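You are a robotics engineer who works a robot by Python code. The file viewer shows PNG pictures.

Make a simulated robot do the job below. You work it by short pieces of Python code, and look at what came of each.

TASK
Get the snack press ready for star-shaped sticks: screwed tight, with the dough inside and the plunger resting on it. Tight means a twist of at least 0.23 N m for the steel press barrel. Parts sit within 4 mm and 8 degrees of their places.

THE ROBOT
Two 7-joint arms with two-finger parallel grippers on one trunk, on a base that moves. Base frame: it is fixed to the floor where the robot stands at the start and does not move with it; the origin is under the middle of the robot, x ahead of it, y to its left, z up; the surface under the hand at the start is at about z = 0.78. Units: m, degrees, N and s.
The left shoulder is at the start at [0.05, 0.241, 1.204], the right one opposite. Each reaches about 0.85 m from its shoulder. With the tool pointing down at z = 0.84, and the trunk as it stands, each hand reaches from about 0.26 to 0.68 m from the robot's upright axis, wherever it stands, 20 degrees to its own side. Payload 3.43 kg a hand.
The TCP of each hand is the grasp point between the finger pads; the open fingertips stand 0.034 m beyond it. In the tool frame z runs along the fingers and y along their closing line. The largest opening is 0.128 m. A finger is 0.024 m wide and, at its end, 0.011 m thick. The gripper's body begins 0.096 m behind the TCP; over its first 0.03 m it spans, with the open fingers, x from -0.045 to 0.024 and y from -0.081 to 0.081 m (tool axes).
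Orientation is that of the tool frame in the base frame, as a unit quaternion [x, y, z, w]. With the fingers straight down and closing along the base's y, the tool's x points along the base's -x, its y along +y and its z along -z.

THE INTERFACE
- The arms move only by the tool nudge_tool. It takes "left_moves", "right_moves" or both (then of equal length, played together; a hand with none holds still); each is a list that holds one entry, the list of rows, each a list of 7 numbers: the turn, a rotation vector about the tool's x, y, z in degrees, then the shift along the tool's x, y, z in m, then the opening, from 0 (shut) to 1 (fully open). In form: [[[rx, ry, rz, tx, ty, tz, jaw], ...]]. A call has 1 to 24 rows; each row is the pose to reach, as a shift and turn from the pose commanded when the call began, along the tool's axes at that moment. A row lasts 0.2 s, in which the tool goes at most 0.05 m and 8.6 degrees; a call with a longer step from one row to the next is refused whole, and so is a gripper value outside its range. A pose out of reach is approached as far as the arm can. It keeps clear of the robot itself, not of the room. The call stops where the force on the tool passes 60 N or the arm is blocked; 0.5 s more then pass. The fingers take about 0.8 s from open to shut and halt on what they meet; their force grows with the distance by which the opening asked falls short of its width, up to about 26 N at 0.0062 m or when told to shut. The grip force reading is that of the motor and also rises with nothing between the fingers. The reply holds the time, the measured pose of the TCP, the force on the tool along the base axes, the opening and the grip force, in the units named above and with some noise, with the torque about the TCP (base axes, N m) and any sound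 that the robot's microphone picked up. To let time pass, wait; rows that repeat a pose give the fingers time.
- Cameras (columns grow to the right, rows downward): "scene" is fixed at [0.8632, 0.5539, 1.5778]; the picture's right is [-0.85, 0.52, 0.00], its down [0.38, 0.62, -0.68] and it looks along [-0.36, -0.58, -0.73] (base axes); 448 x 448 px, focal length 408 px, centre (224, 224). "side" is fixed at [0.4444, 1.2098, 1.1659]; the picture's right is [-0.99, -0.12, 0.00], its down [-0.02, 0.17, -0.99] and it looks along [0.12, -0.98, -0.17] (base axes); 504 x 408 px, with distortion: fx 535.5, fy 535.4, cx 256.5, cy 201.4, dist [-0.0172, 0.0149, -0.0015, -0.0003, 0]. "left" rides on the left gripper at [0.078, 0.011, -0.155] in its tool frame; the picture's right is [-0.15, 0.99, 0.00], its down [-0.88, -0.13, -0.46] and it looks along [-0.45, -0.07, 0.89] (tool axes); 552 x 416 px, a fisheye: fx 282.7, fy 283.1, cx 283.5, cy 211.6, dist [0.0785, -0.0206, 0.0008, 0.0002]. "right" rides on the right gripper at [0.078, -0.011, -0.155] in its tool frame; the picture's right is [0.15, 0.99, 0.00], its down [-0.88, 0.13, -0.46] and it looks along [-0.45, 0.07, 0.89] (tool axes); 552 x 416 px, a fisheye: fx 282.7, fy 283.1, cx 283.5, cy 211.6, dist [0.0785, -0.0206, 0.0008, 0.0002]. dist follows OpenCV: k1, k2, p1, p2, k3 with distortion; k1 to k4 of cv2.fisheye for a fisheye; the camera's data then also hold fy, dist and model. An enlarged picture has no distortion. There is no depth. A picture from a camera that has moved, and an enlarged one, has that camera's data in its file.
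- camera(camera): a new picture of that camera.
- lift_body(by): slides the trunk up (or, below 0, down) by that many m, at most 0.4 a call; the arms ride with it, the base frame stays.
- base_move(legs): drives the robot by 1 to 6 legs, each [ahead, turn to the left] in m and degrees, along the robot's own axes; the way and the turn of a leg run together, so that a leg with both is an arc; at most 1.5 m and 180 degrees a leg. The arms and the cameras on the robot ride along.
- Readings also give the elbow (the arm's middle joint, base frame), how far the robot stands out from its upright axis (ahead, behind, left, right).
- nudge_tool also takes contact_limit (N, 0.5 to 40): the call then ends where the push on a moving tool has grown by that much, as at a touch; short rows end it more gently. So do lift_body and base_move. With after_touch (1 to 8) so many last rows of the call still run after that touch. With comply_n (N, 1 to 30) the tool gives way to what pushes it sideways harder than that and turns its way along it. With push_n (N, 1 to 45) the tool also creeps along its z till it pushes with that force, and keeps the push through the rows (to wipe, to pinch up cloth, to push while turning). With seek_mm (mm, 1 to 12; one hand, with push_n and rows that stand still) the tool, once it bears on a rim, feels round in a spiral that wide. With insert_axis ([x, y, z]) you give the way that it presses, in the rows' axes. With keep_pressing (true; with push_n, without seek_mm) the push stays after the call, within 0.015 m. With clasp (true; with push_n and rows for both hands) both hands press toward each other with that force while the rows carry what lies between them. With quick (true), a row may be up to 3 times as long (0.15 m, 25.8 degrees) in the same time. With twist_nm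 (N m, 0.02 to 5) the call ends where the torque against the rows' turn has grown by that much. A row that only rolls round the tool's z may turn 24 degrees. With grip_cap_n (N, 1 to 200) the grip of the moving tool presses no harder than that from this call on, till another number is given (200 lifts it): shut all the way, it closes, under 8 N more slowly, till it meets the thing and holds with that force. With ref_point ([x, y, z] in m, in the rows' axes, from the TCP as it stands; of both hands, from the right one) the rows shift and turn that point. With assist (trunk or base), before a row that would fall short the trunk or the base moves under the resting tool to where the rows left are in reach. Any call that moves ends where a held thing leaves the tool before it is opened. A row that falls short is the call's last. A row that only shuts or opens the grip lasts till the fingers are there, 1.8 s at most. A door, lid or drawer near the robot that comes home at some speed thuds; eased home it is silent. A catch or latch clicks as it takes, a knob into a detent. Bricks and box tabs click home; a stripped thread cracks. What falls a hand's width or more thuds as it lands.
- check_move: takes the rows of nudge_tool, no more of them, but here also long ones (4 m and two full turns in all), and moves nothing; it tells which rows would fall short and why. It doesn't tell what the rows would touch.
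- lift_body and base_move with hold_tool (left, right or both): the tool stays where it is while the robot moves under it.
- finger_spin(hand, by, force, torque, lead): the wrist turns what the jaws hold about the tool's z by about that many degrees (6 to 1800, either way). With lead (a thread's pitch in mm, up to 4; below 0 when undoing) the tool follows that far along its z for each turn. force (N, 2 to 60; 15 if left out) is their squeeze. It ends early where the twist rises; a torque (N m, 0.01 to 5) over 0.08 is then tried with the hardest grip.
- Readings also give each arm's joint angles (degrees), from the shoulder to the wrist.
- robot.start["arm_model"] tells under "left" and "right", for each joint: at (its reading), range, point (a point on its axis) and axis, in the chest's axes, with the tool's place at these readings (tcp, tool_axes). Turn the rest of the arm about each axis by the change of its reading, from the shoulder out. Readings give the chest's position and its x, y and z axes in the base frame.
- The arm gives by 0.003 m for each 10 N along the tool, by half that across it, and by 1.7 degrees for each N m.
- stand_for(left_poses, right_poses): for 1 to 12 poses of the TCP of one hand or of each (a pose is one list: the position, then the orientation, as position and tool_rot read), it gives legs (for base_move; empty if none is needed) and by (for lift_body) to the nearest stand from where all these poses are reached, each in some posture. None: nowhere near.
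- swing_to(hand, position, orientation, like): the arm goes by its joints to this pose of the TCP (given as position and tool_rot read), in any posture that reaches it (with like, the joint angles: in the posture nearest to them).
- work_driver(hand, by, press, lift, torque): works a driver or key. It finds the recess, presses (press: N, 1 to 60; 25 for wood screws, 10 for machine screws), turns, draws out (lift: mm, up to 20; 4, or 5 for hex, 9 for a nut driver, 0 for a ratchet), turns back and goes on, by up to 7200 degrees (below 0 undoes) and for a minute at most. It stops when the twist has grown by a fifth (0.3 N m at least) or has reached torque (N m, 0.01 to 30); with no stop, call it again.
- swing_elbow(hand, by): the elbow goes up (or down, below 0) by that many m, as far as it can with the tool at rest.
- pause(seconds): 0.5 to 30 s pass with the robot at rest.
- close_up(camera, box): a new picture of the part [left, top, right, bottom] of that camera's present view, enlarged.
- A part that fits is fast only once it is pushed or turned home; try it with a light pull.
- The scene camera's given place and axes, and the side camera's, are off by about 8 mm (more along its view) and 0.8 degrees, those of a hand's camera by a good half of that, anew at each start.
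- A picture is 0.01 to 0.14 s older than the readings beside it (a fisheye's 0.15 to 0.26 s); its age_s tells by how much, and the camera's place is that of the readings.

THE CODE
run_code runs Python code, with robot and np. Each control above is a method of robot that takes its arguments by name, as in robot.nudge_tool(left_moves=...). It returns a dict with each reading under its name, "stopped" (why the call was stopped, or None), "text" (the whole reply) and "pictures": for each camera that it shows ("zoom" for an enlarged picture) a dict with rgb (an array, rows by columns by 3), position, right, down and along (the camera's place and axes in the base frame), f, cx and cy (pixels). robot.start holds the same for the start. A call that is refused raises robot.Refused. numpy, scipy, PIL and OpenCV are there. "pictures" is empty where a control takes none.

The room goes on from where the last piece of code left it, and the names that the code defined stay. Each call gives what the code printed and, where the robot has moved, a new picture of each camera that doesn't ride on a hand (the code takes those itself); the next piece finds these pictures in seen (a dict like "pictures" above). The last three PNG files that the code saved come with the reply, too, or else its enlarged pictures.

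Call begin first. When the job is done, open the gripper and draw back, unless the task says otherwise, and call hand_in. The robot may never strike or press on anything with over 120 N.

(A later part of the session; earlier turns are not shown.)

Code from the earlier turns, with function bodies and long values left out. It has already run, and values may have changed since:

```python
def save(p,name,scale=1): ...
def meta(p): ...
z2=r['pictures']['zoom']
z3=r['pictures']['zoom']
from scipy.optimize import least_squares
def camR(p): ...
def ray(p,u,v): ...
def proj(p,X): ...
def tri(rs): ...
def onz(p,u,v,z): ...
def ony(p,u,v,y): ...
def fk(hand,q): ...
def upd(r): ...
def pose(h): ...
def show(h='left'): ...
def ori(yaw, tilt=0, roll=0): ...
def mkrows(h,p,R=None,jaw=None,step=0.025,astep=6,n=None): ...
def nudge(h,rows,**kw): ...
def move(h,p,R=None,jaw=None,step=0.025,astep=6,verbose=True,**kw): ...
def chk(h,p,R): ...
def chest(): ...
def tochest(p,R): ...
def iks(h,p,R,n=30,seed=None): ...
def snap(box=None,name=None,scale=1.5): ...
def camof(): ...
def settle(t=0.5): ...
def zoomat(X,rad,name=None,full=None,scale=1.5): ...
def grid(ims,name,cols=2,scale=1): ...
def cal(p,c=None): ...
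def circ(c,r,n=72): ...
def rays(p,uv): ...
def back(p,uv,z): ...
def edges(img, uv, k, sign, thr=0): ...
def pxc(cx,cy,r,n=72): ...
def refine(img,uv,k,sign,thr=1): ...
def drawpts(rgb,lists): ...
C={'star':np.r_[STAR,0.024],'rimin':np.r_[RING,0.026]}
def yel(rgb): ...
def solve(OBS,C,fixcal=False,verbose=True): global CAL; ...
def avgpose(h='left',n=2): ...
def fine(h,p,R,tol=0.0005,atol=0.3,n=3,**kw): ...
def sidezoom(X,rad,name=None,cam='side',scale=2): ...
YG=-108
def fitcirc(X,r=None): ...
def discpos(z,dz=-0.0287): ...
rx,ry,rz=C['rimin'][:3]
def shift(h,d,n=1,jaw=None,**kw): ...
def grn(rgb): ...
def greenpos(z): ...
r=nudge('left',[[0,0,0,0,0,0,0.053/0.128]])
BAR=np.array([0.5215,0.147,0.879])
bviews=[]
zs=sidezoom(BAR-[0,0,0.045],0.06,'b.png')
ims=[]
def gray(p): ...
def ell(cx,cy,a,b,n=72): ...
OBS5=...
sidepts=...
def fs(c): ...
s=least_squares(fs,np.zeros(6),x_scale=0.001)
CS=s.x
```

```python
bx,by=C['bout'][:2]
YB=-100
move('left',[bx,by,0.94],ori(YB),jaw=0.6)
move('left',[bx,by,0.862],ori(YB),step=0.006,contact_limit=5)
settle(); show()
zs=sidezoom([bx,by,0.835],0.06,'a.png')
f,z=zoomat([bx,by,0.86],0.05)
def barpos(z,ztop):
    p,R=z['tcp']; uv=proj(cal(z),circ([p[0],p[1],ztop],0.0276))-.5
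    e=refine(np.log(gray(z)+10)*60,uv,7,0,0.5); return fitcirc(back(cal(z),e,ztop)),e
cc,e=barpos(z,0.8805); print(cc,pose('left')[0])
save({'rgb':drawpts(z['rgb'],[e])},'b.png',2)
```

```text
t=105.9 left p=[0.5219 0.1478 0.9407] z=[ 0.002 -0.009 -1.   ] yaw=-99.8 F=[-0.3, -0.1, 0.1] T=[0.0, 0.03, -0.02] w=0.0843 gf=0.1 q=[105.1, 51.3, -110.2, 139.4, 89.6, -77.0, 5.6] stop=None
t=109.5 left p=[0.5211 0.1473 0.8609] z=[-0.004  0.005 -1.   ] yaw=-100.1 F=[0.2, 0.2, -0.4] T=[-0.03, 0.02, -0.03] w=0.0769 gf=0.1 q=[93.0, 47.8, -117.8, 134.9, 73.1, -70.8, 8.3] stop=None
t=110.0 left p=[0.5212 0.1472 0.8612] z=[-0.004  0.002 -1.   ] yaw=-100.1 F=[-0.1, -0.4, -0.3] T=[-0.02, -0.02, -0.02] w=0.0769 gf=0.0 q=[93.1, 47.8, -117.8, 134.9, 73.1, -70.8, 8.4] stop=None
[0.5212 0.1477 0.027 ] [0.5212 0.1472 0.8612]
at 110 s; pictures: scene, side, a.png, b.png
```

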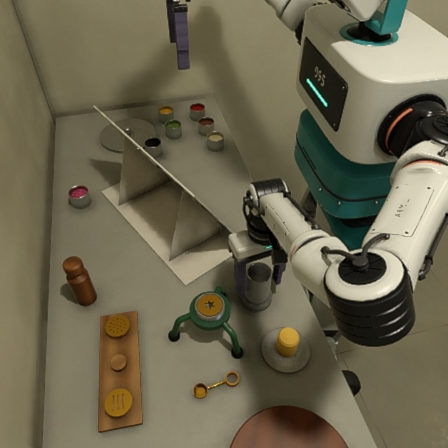

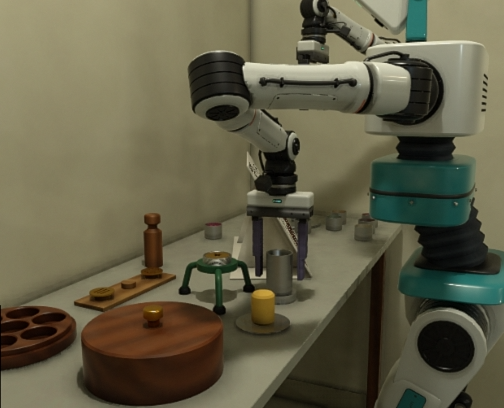

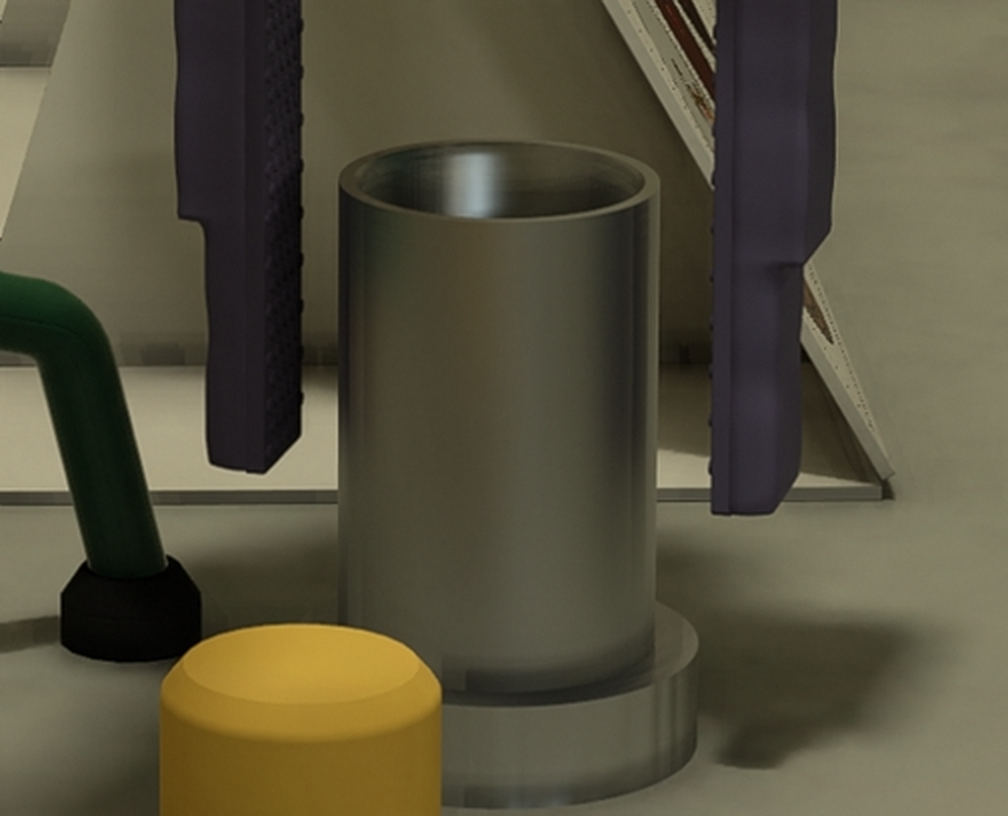

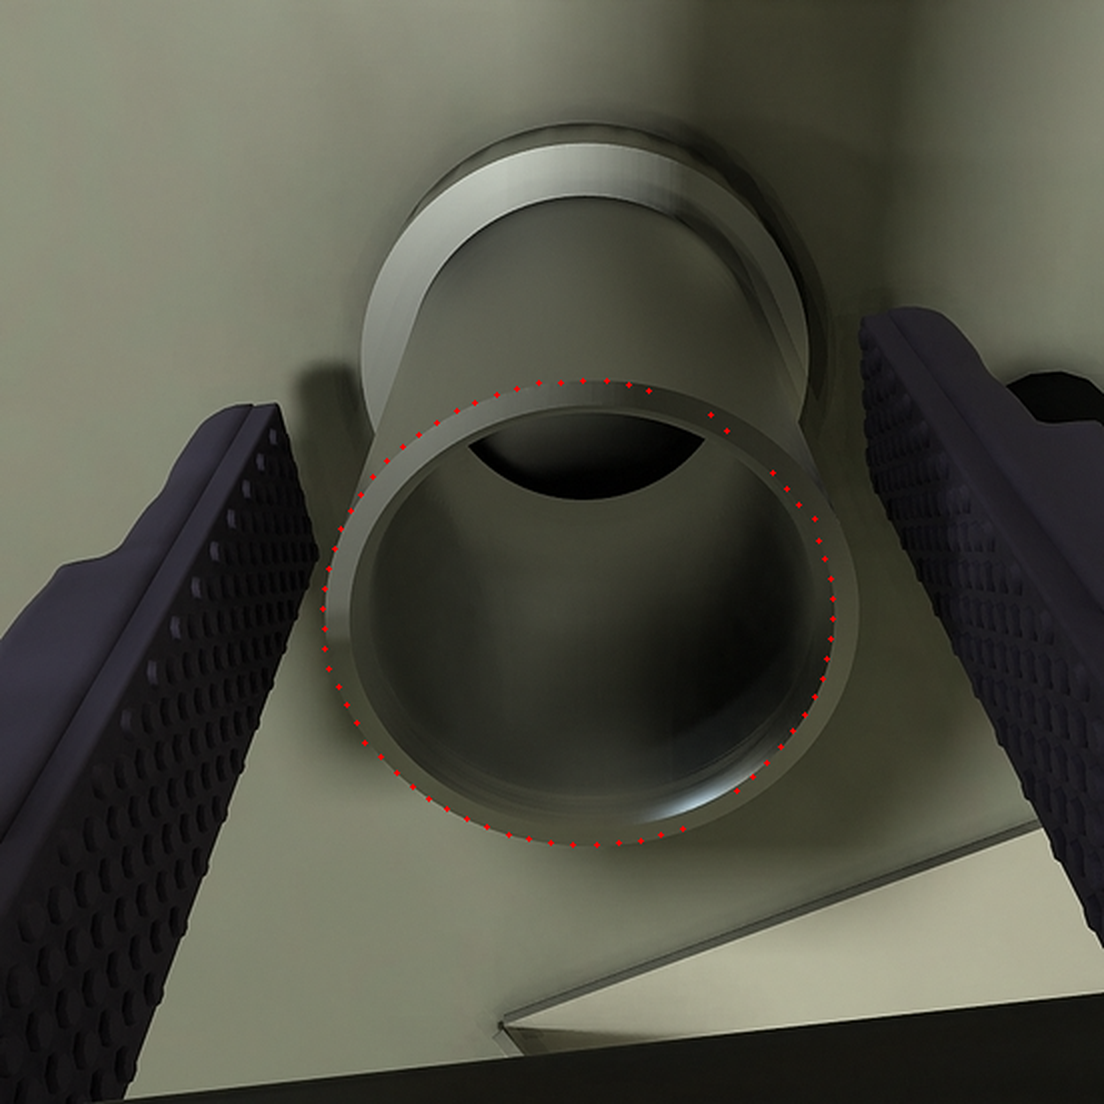

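```python
shift('left',[0.0007,0,0],1)
nudge('left',[[0,0,0,0,0,0,0.060/0.128]])
r=nudge('left',[[0,0,0,0,0,0,0.0]],grip_cap_n=200); settle(1); show()
pg,Rg=pose('left')
shift('left',[0,0,0.02],4); settle(1); show()
shift('left',[0,0,0.095],8); settle(1); show()
zs=sidezoom([bx,by,0.95],0.07,'a.png')
f,z=zoomat(pose('left')[0],0.05,'b.png',scale=2)
```

```text
t=113.6 left p=[0.5213 0.1485 0.8611] z=[ 0.  0. -1.] yaw=-100.0 F=[0.3, 0.8, 0.5] T=[-0.2, -0.23, 0.04] w=0.0547 gf=25.8 q=[93.1, 48.0, -117.8, 134.9, 72.9, -70.8, 8.3] stop=None
t=115.7 left p=[0.5203 0.1476 0.8812] z=[-0.001  0.002 -1.   ] yaw=-100.0 F=[-1.3, 0.0, -5.5] T=[0.01, 0.02, -0.04] w=0.0546 gf=26.5 q=[95.5, 48.8, -115.8, 136.5, 76.5, -72.7, 7.9] stop=None
t=118.7 left p=[0.5214 0.1478 0.9752] z=[-0.001  0.002 -1.   ] yaw=-100.0 F=[-0.1, 0.3, -5.4] T=[-0.02, -0.04, 0.05] w=0.0546 gf=25.9 q=[107.9, 51.4, -105.6, 138.9, 96.4, -80.9, 4.3] stop=None
at 119 s; pictures: scene, side, a.png, b.png
```

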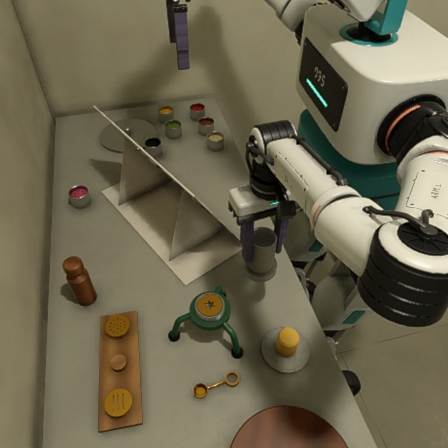

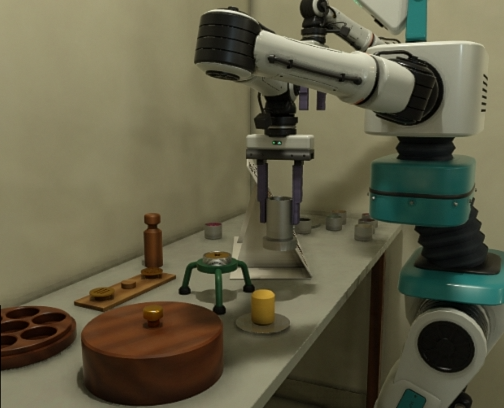

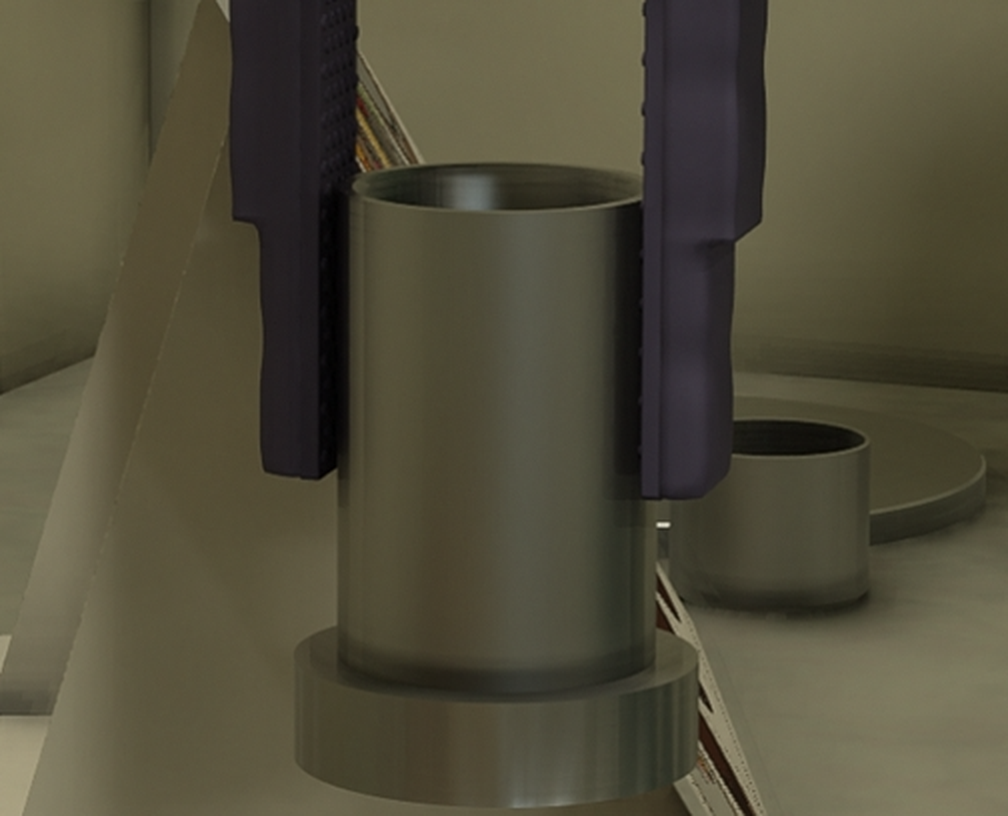

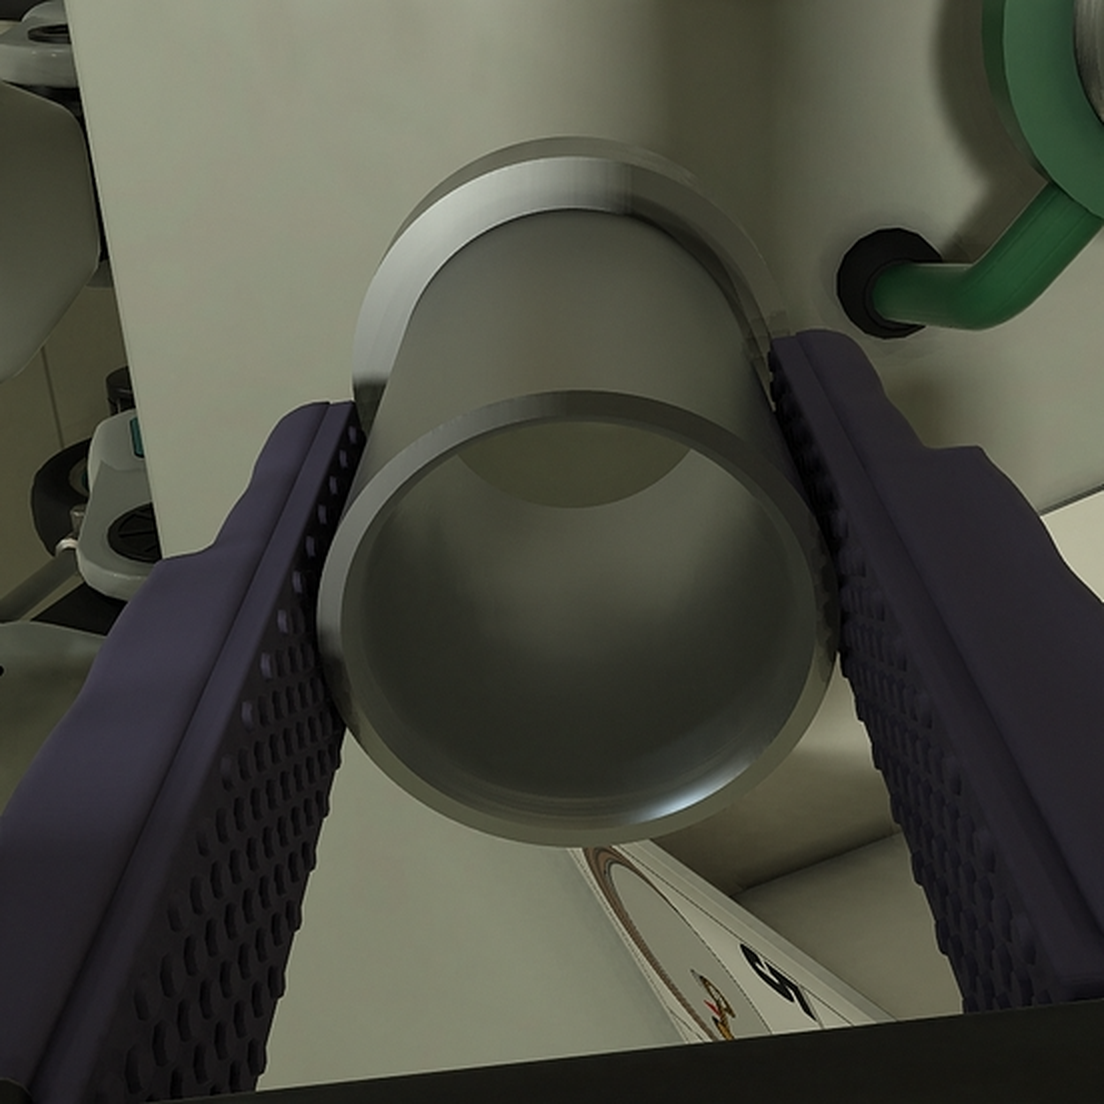

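```python
rx,ry=C['rimin'][:2]
move('left',[rx,ry,0.975],ori(YB),step=0.012)
move('left',[rx,ry,0.961],ori(YB),step=0.004,contact_limit=3)
settle(1); show()
zs=sidezoom([rx,ry,0.885],0.05,'a.png')
zc=sidezoom([rx,ry,0.885],0.05,'b.png',cam='scene')
f,z=zoomat([rx,ry,0.91],0.06,'c.png',scale=2)
```

```text
t=121.4 left p=[0.6494 0.1579 0.9738] z=[ 0.003 -0.003 -1.   ] yaw=-100.1 F=[0.5, -0.9, -5.2] T=[0.02, 0.04, 0.0] w=0.0546 gf=25.4 q=[106.0, 53.3, -107.1, 115.5, 96.7, -82.2, -20.8] stop=None
t=122.7 left p=[0.6488 0.1582 0.9615] z=[-0.004  0.005 -1.   ] yaw=-100.1 F=[-0.1, 0.0, -5.4] T=[0.03, -0.01, -0.02] w=0.0546 gf=26.1 q=[104.5, 53.0, -107.7, 115.1, 95.6, -81.2, -20.8] stop=None
t=123.7 left p=[0.6492 0.1582 0.962 ] z=[-0.004  0.005 -1.   ] yaw=-100.1 F=[-0.4, 0.5, -5.8] T=[-0.01, 0.0, 0.03] w=0.0546 gf=25.6 q=[104.5, 53.0, -107.6, 115.1, 95.6, -81.2, -20.9] stop=None
at 124 s; pictures: scene, side, a.png, b.png, c.png
```

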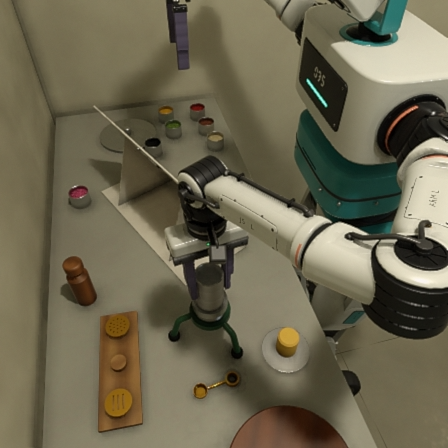

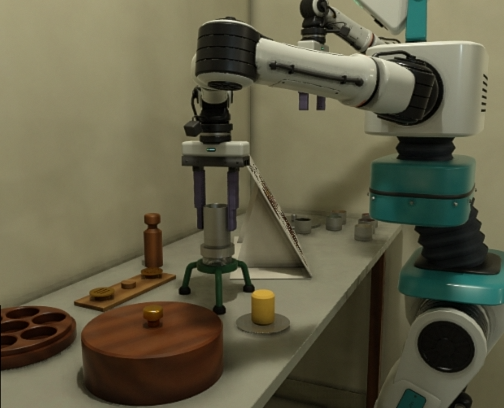

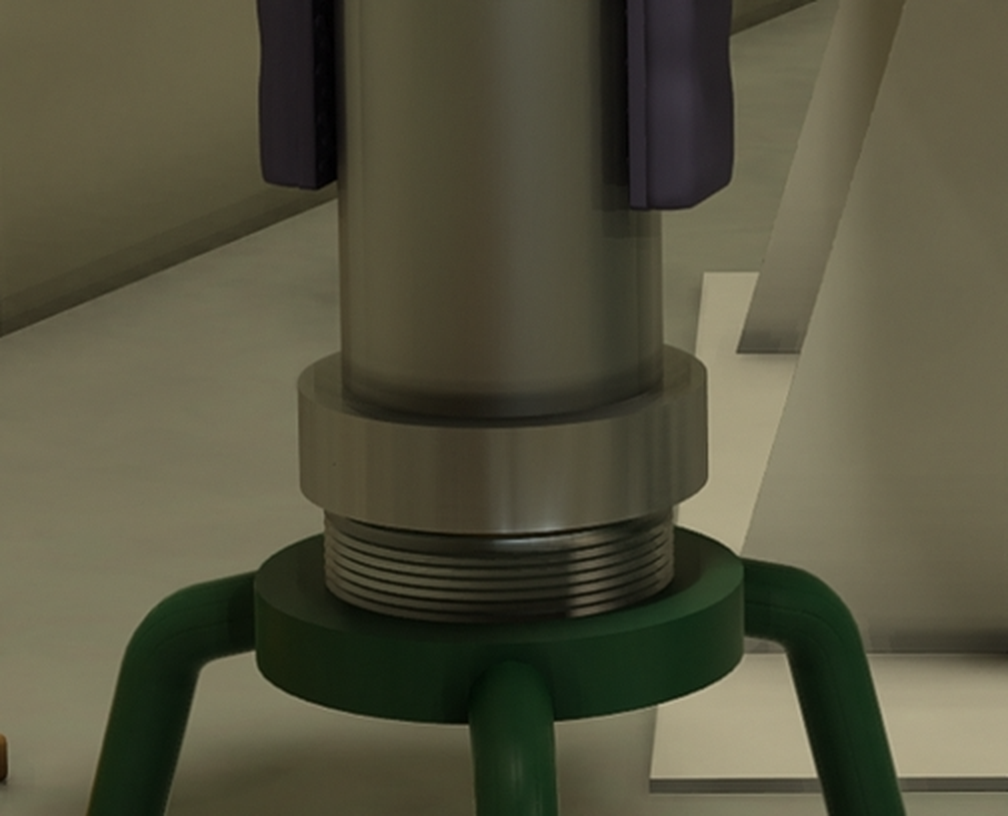

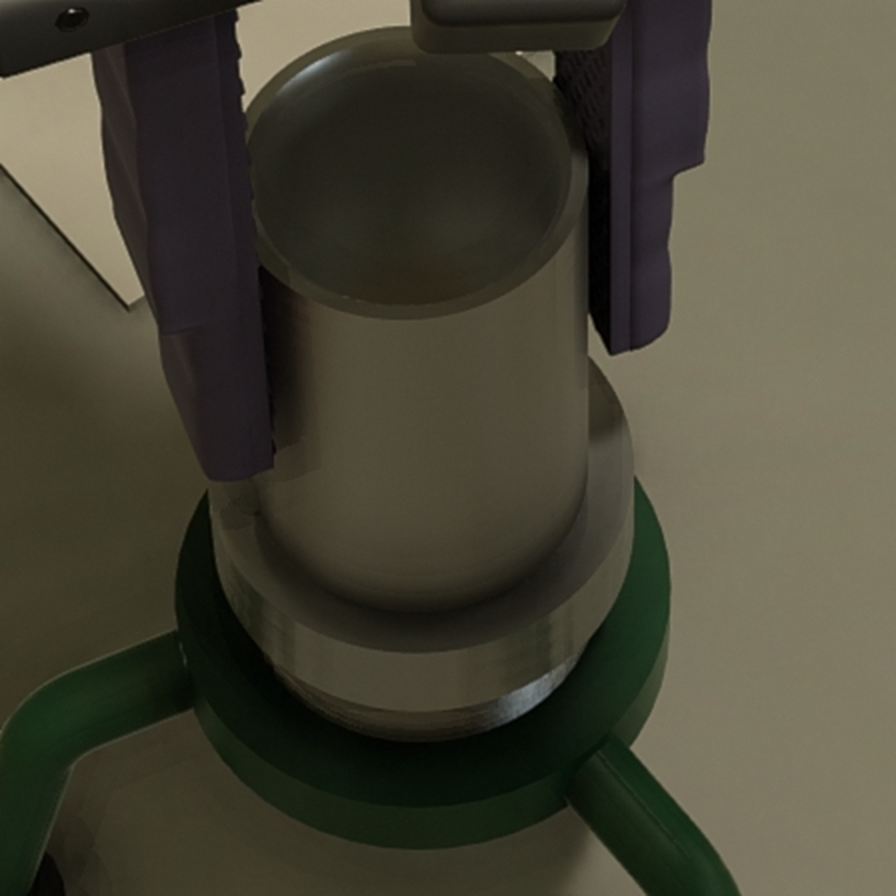

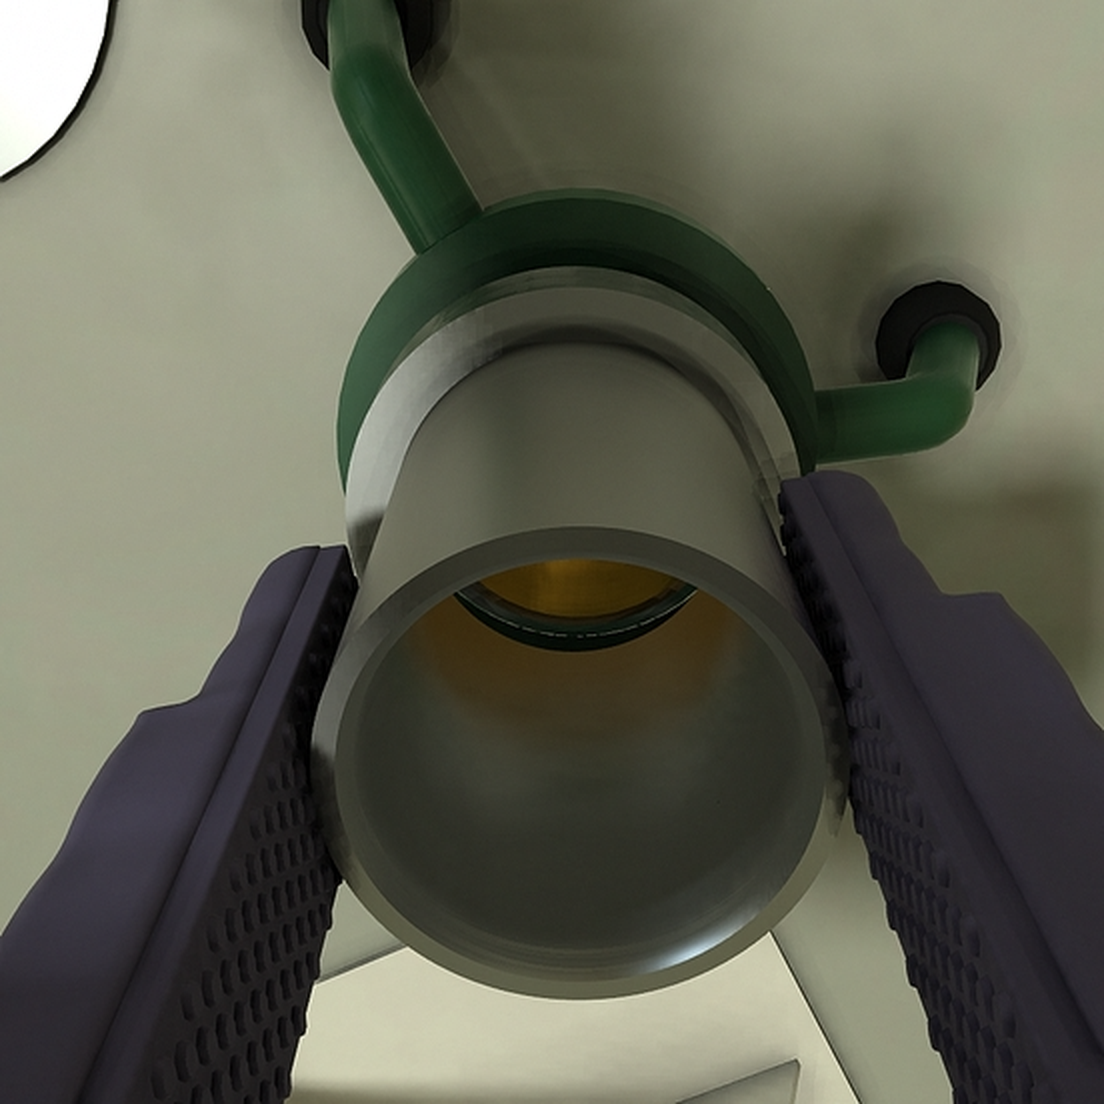

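```python
shift('left',[0.0007,0.0006,0],2); settle(0.5); show()
zs=sidezoom([rx,ry,0.885],0.05); zc=sidezoom([rx,ry,0.885],0.05,cam='scene')
grid([zs['rgb'],zc['rgb']],'a.png',scale=1.5)
r=shift('left',[0,0,-0.018],18,contact_limit=4); show()
settle(1); show()
zs=sidezoom([rx,ry,0.885],0.05,'b.png')
```

```text
t=124.9 left p=[0.6493 0.1578 0.9634] z=[-0.004  0.005 -1.   ] yaw=-100.1 F=[-1.4, -0.7, -5.5] T=[-0.02, 0.0, 0.02] w=0.0548 gf=25.8 q=[104.6, 52.9, -107.5, 114.8, 95.7, -81.3, -21.0] stop=None
t=127.6 left p=[0.6488 0.1603 0.9553] z=[ 0.  0. -1.] yaw=-100.1 F=[0.7, 2.5, -5.2] T=[0.04, -0.17, 0.0] w=0.0548 gf=25.6 q=[103.6, 53.3, -107.8, 115.3, 94.4, -80.4, -20.8] stop=stopped in row 11 (left hand): the force on the tool changed by as much as was asked; the commanded pose now lies on the row's line, as far along as the tool got
t=128.6 left p=[0.6488 0.1602 0.9555] z=[ 0.  0. -1.] yaw=-100.1 F=[0.7, 3.2, -3.9] T=[-0.06, 0.29, -0.04] w=0.0548 gf=24.9 q=[103.6, 53.2, -107.8, 115.3, 94.4, -80.4, -20.7] stop=None
at 129 s; pictures: scene, side, a.png, b.png
```

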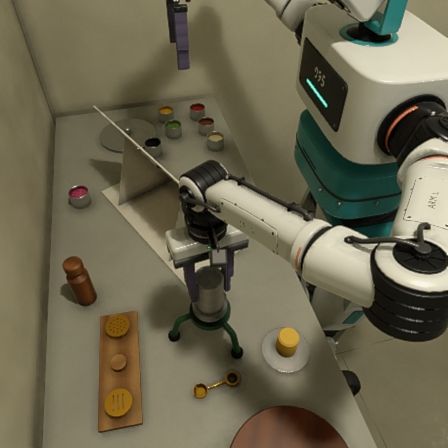

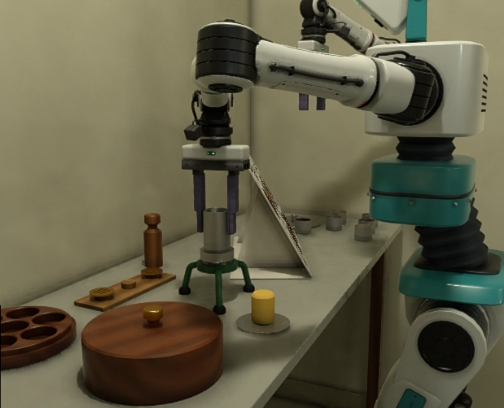

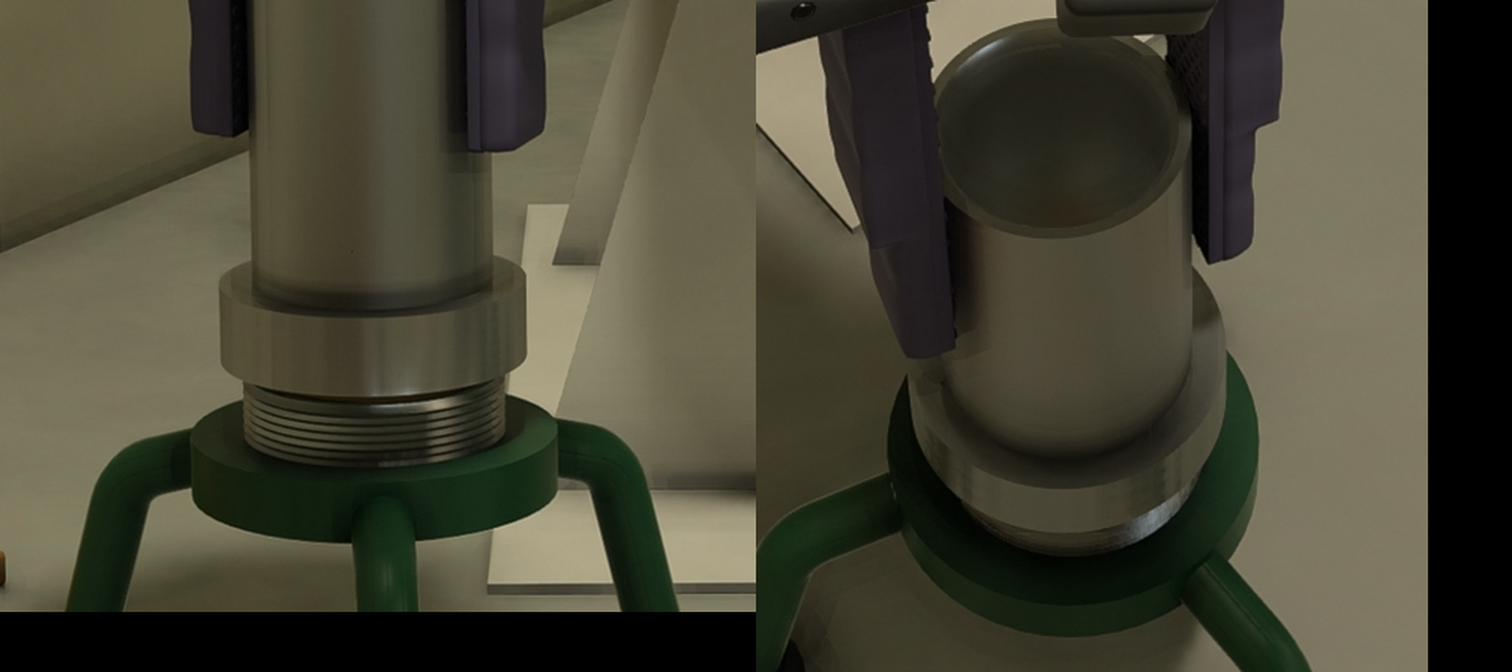

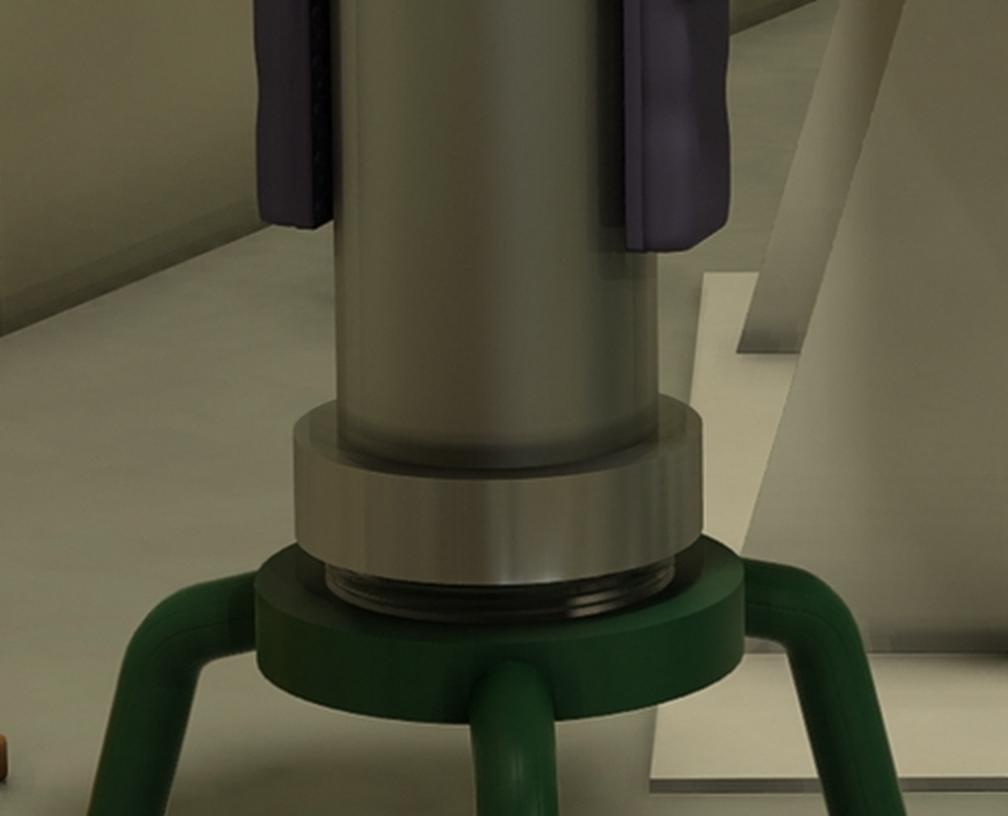

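```python
r=shift('left',[0,0.0005,-0.002],3,contact_limit=5); show()
settle(0.5); show()
r=nudge('left',[[0,0,0,0,0,0,0.063/0.128]]); print(r['text'])
settle(1); show()
zs=sidezoom([rx,ry,0.91],0.07,'a.png')
zc=sidezoom([rx,ry,0.90],0.05,'b.png',cam='scene')
f,z=zoomat([rx,ry,0.92],0.06,'c.png',scale=2)
```

```text
t=129.9 left p=[0.6488 0.1601 0.9556] z=[ 0.  0. -1.] yaw=-100.1 F=[0.2, 1.6, -5.1] T=[0.02, -0.16, 0.0] w=0.0543 gf=25.6 q=[103.5, 53.2, -107.7, 115.3, 94.4, -80.4, -20.7] stop=stopped in row 3 (left hand): the force on the tool changed by as much as was asked; the commanded pose now lies on the row's line, as far along as the tool got
t=130.4 left p=[0.6488 0.1601 0.9557] z=[ 0.  0. -1.] yaw=-100.1 F=[0.2, 2.4, -5.4] T=[0.1, -0.35, -0.03] w=0.0543 gf=24.8 q=[103.5, 53.2, -107.7, 115.3, 94.4, -80.5, -20.7] stop=None
time: 131.4
left_position: [0.6486, 0.1566, 0.9543]
left_tool_rot: [0.766, 0.642, 0.0, 0.0]
left_wrist_force: [0.4, 0.5, 0.5]
left_mean force: [0.37, 1.09, -0.95]
left_torque: [0.03, -0.02, -0.02]
left_grip_width: 0.0625
left_grip_force: 0.0
left_joint angles: [103.4, 53.0, -107.7, 115.2, 94.4, -80.3, -20.6]
left_elbow: [0.5761, 0.4456, 1.2381]
right_position: [0.4645, -0.2855, 1.2006]
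right_tool_rot: [0.165, 0.986, 0.001, 0.001]
right_wrist_force: [0.6, 0.3, 0.5]
right_mean force: [-0.18, -0.05, 0.12]
right_torque: [0.0, -0.02, -0.05]
right_grip_width: 0.1278
right_grip_force: 0.0
right_joint angles: [123.7, 52.3, -87.4, 104.1, -61.2, 112.3, -121.8]
right_elbow: [0.2416, -0.4464, 1.3141]
left joints allow a turn about the tool's z of: [150.0, -190.0]
trunk travel left (down, up): [-0.37, 0.031]
robot x, y, heading: [0.1872, 0.0741, -18.9]
stands out: [0.479, 0.28, 0.544, 0.537]
chest position: [0.1863, 0.0732, 1.1998]
chest axes: [[0.9456, -0.3252, 0.0], [0.3252, 0.9456, 0.0001], [0.0, -0.0001, 1.0]]
t=132.4 left p=[0.6485 0.1568 0.9541] z=[ 0.  0. -1.] yaw=-100.1 F=[-0.2, -0.3, 0.0] T=[0.05, -0.01, -0.01] w=0.0625 gf=0.0 q=[103.4, 53.0, -107.7, 115.2, 94.4, -80.3, -20.6] stop=None
at 132 s; pictures: scene, side, a.png, b.png, c.png
```

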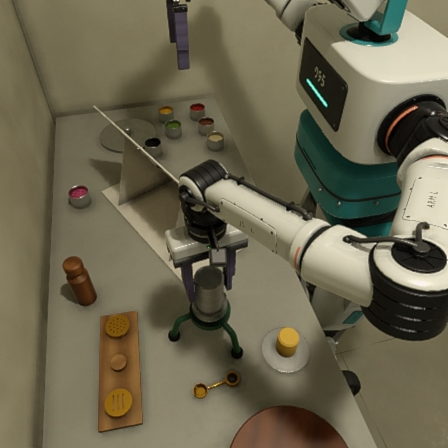

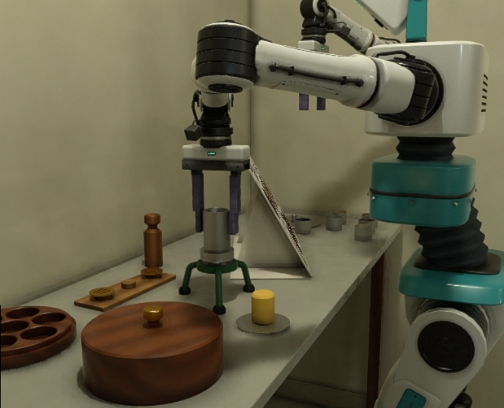

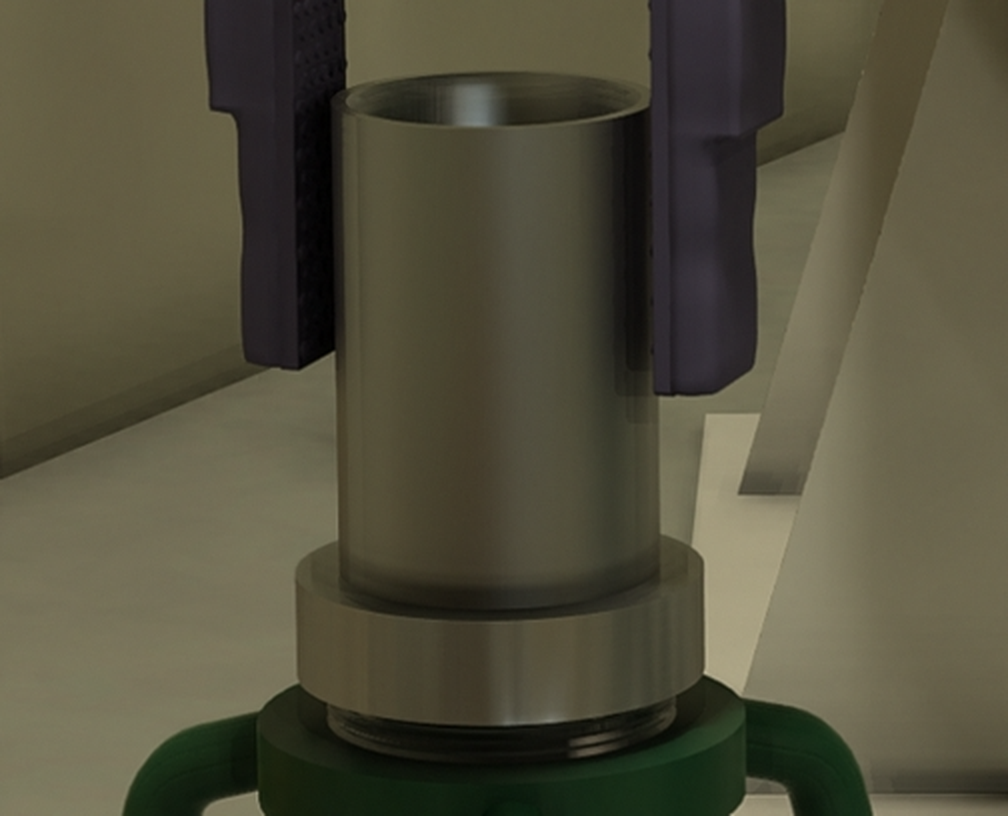

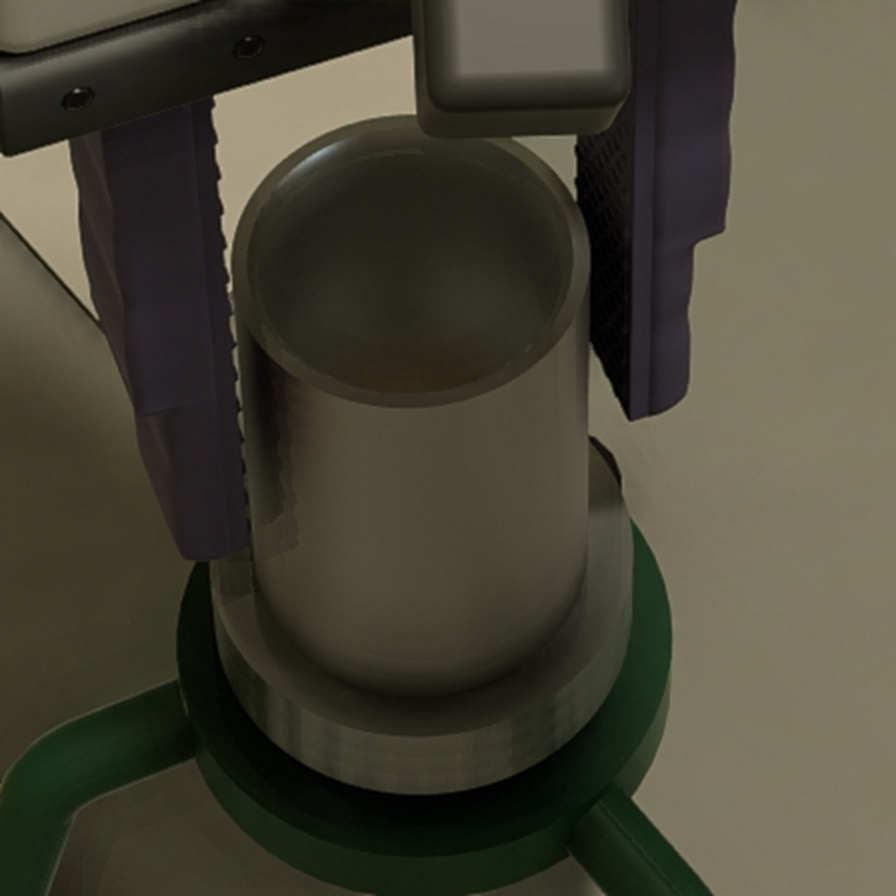

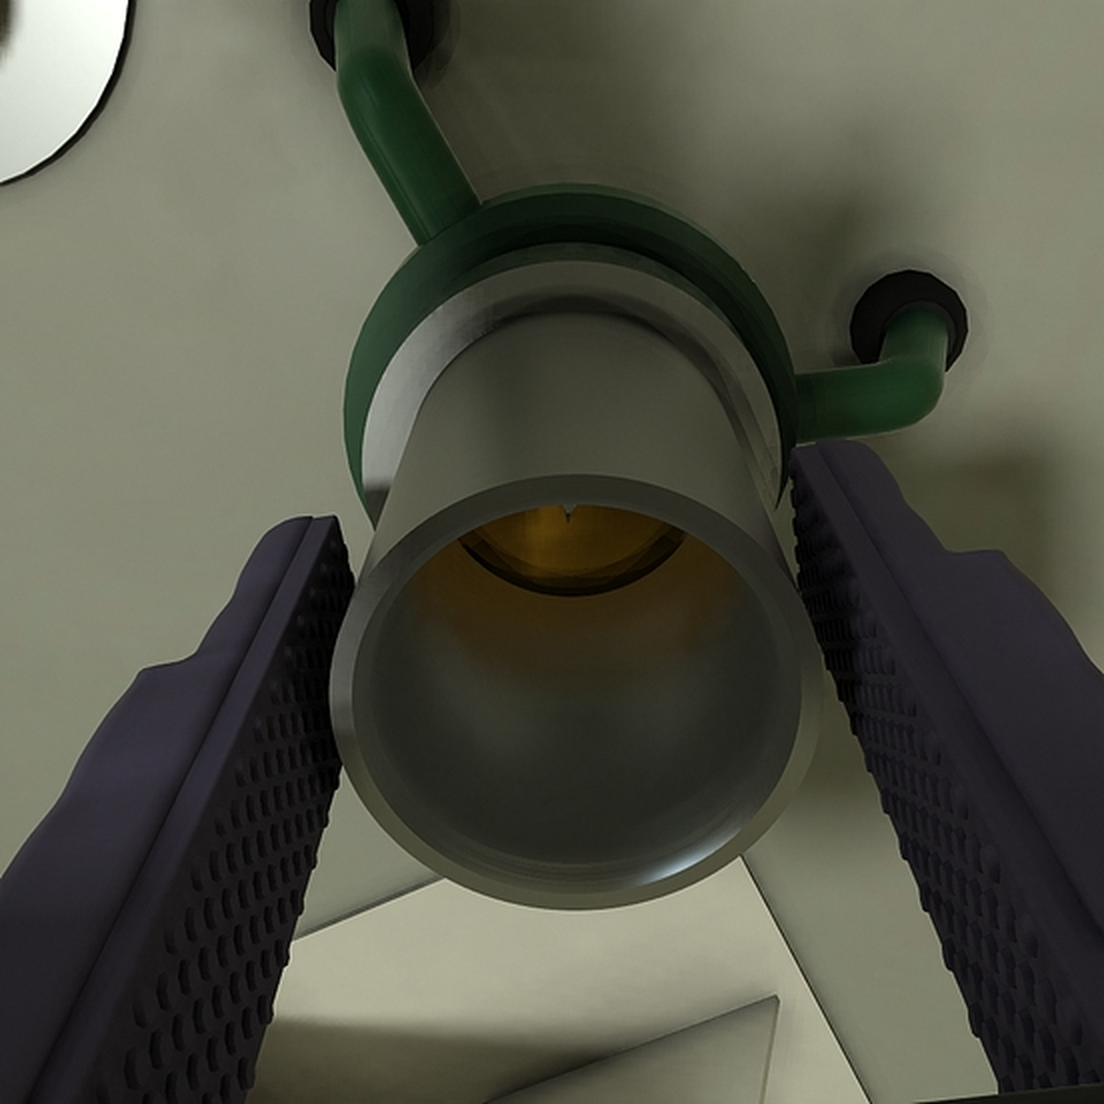

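```python
def sideref():
    return sidezoom([rx,ry,0.91],0.07)
ref0=sideref(); feet0=sidezoom([rx,ry,0.82],0.10); feetS0=sidezoom([rx,ry,0.82],0.12,cam='scene')
print(ony(cal(ref0,CS),495/2,127/2,ry+0.027), ony(cal(ref0,CS),500/2,725/2,ry+0.0345), ony(cal(ref0,CS),500/2,620/2,ry+0.0345))
def barpos(z,ztop):
    uv=proj(cal(z),circ([rx,ry,ztop],0.0276))-.5
    g=np.log(gray(z)+10)*60
    e=refine(g,uv,6,0,0.5); 
    uv=proj(cal(z),circ([rx,ry,ztop],0.025))-.5
    e2=refine(g,uv,5,0,0.5); 
    return fitcirc(back(cal(z),e,ztop)),fitcirc(back(cal(z),e2,ztop)),e,e2
for zt in (0.968,0.970):
    a,b,e,e2=barpos(z,zt); print(zt,a,b)
gc,e3=greenpos(z); print(gc)
save({'rgb':drawpts(z['rgb'],[e,e2,e3])},'a.png',2)
p,R=pose('left'); print('tcp from picture',np.array(z['position'])-R.apply([0.078,0.0115,-0.1555]))
```

```text
[0.6443 0.1849 0.9685] [0.6431 0.1924 0.8682] [0.6429 0.1924 0.8863]
0.968 [0.6495 0.1587 0.0279] [0.6494 0.1582 0.025 ]
0.97 [0.6498 0.1597 0.0275] [0.6496 0.1579 0.0252]
[0.6496 0.1585 0.0427]
tcp from picture [0.6494 0.1573 0.9542]
at 132 s; pictures: a.png
```

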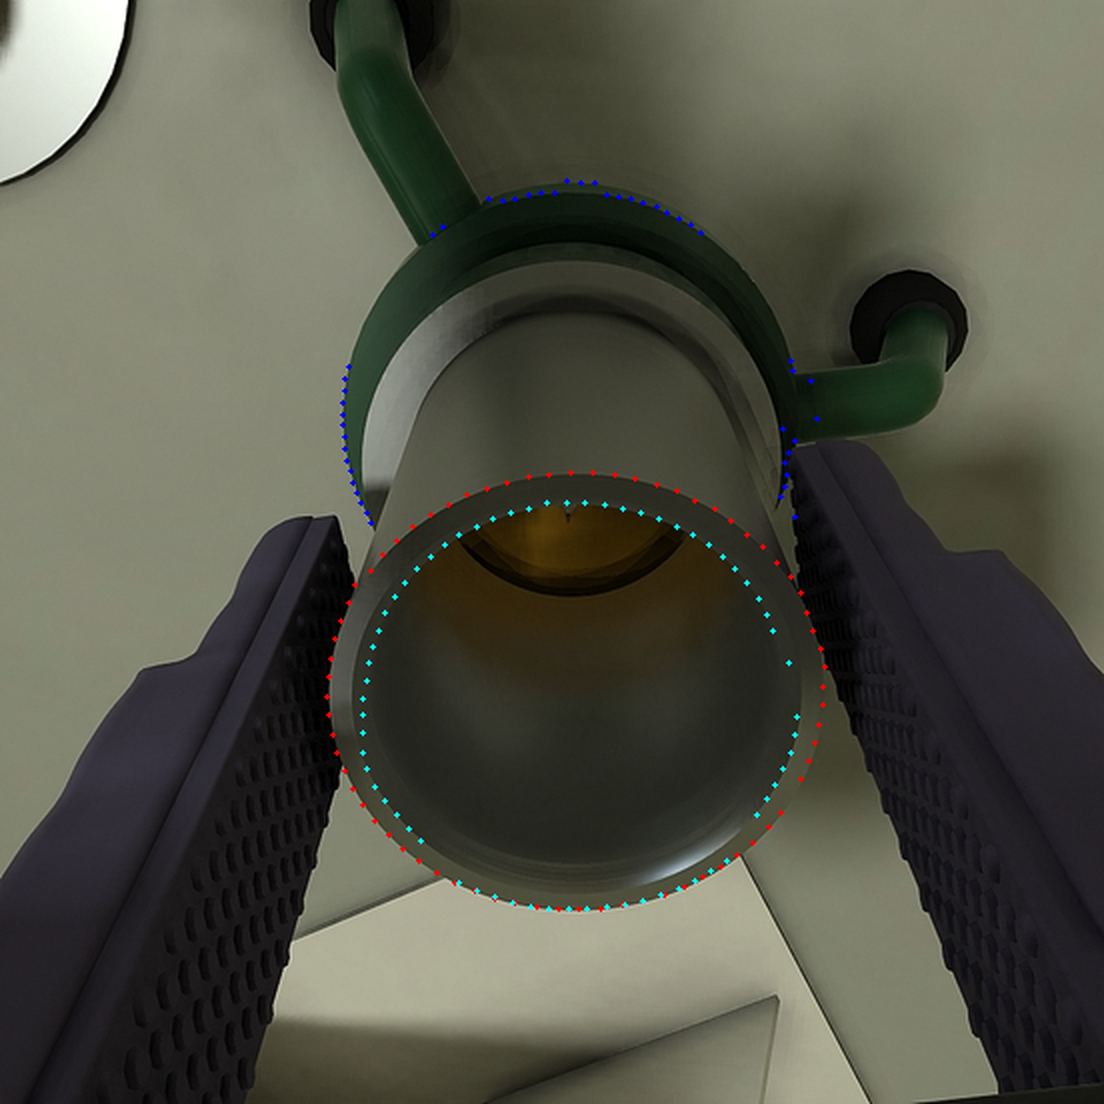

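```python
shift('left',[0.0005,0.0014,-0.006],3); show()
# wind the open hand back, so that one stroke is long
nudge('left',[[0,0,-10.0*i,0,0,0,0.066/0.128] for i in range(1,10)]); settle(); show()
r=nudge('left',[[0,0,0,0,0,0,0.0]]); settle(0.5); show()
def turn(deg,per=8,tw=0.2,lead=0.002,**kw):
    n=int(np.ceil(abs(deg)/per))
    r=nudge('left',[[0,0,deg*i/n,0,0,lead*deg*i/n/360,0.0] for i in range(1,n+1)],twist_nm=tw,**kw); show(); 
    s=[l for l in r['text'].split('\n') if 'sound' in l or 'click' in l or 'crack' in l or 'hear' in l]
    if s: print(s)
    return r
r=turn(45,per=5)
if not r['stopped']: r=turn(45,per=5)
z1_=sideref(); f1=sidezoom([rx,ry,0.82],0.10)
grid([ref0['rgb'],z1_['rgb'],feet0['rgb'],f1['rgb']],'a.png',scale=1.3)
```

```text
t=133.2 left p=[0.6486 0.1594 0.9498] z=[ 0.  0. -1.] yaw=-100.1 F=[-0.9, 0.0, 0.1] T=[0.04, 0.0, 0.01] w=0.0625 gf=0.1 q=[102.8, 53.3, -108.0, 115.2, 93.7, -79.8, -20.8] stop=None
t=135.9 left p=[0.6486 0.1592 0.95  ] z=[ 0.002  0.004 -1.   ] yaw=-9.9 F=[-0.9, 0.7, -0.3] T=[0.01, -0.03, 0.01] w=0.0664 gf=0.0 q=[102.3, 53.1, -108.0, 115.1, 93.2, -79.7, 69.6] stop=None
t=137.2 left p=[0.6497 0.1579 0.9487] z=[ 0.     0.002 -1.   ] yaw=-9.9 F=[1.7, -3.0, 0.3] T=[0.02, 0.18, 0.0] w=0.0547 gf=26.3 q=[102.2, 53.1, -107.9, 115.1, 93.3, -79.6, 69.5] stop=None
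t=139.4 left p=[0.6496 0.158  0.9485] z=[-0.003 -0.001 -1.   ] yaw=-54.9 F=[-1.4, -3.4, 0.1] T=[0.07, 0.12, 0.02] w=0.0547 gf=25.9 q=[101.8, 53.1, -107.9, 115.1, 92.9, -79.4, 24.7] stop=None
t=141.6 left p=[0.6496 0.158  0.9482] z=[ 0.001 -0.002 -1.   ] yaw=-100.1 F=[-0.7, -2.7, -0.1] T=[0.06, -0.04, 0.05] w=0.0547 gf=26.1 q=[102.0, 53.2, -107.5, 115.1, 93.3, -79.9, -20.6] stop=None
at 142 s; pictures: scene, side, a.png
```

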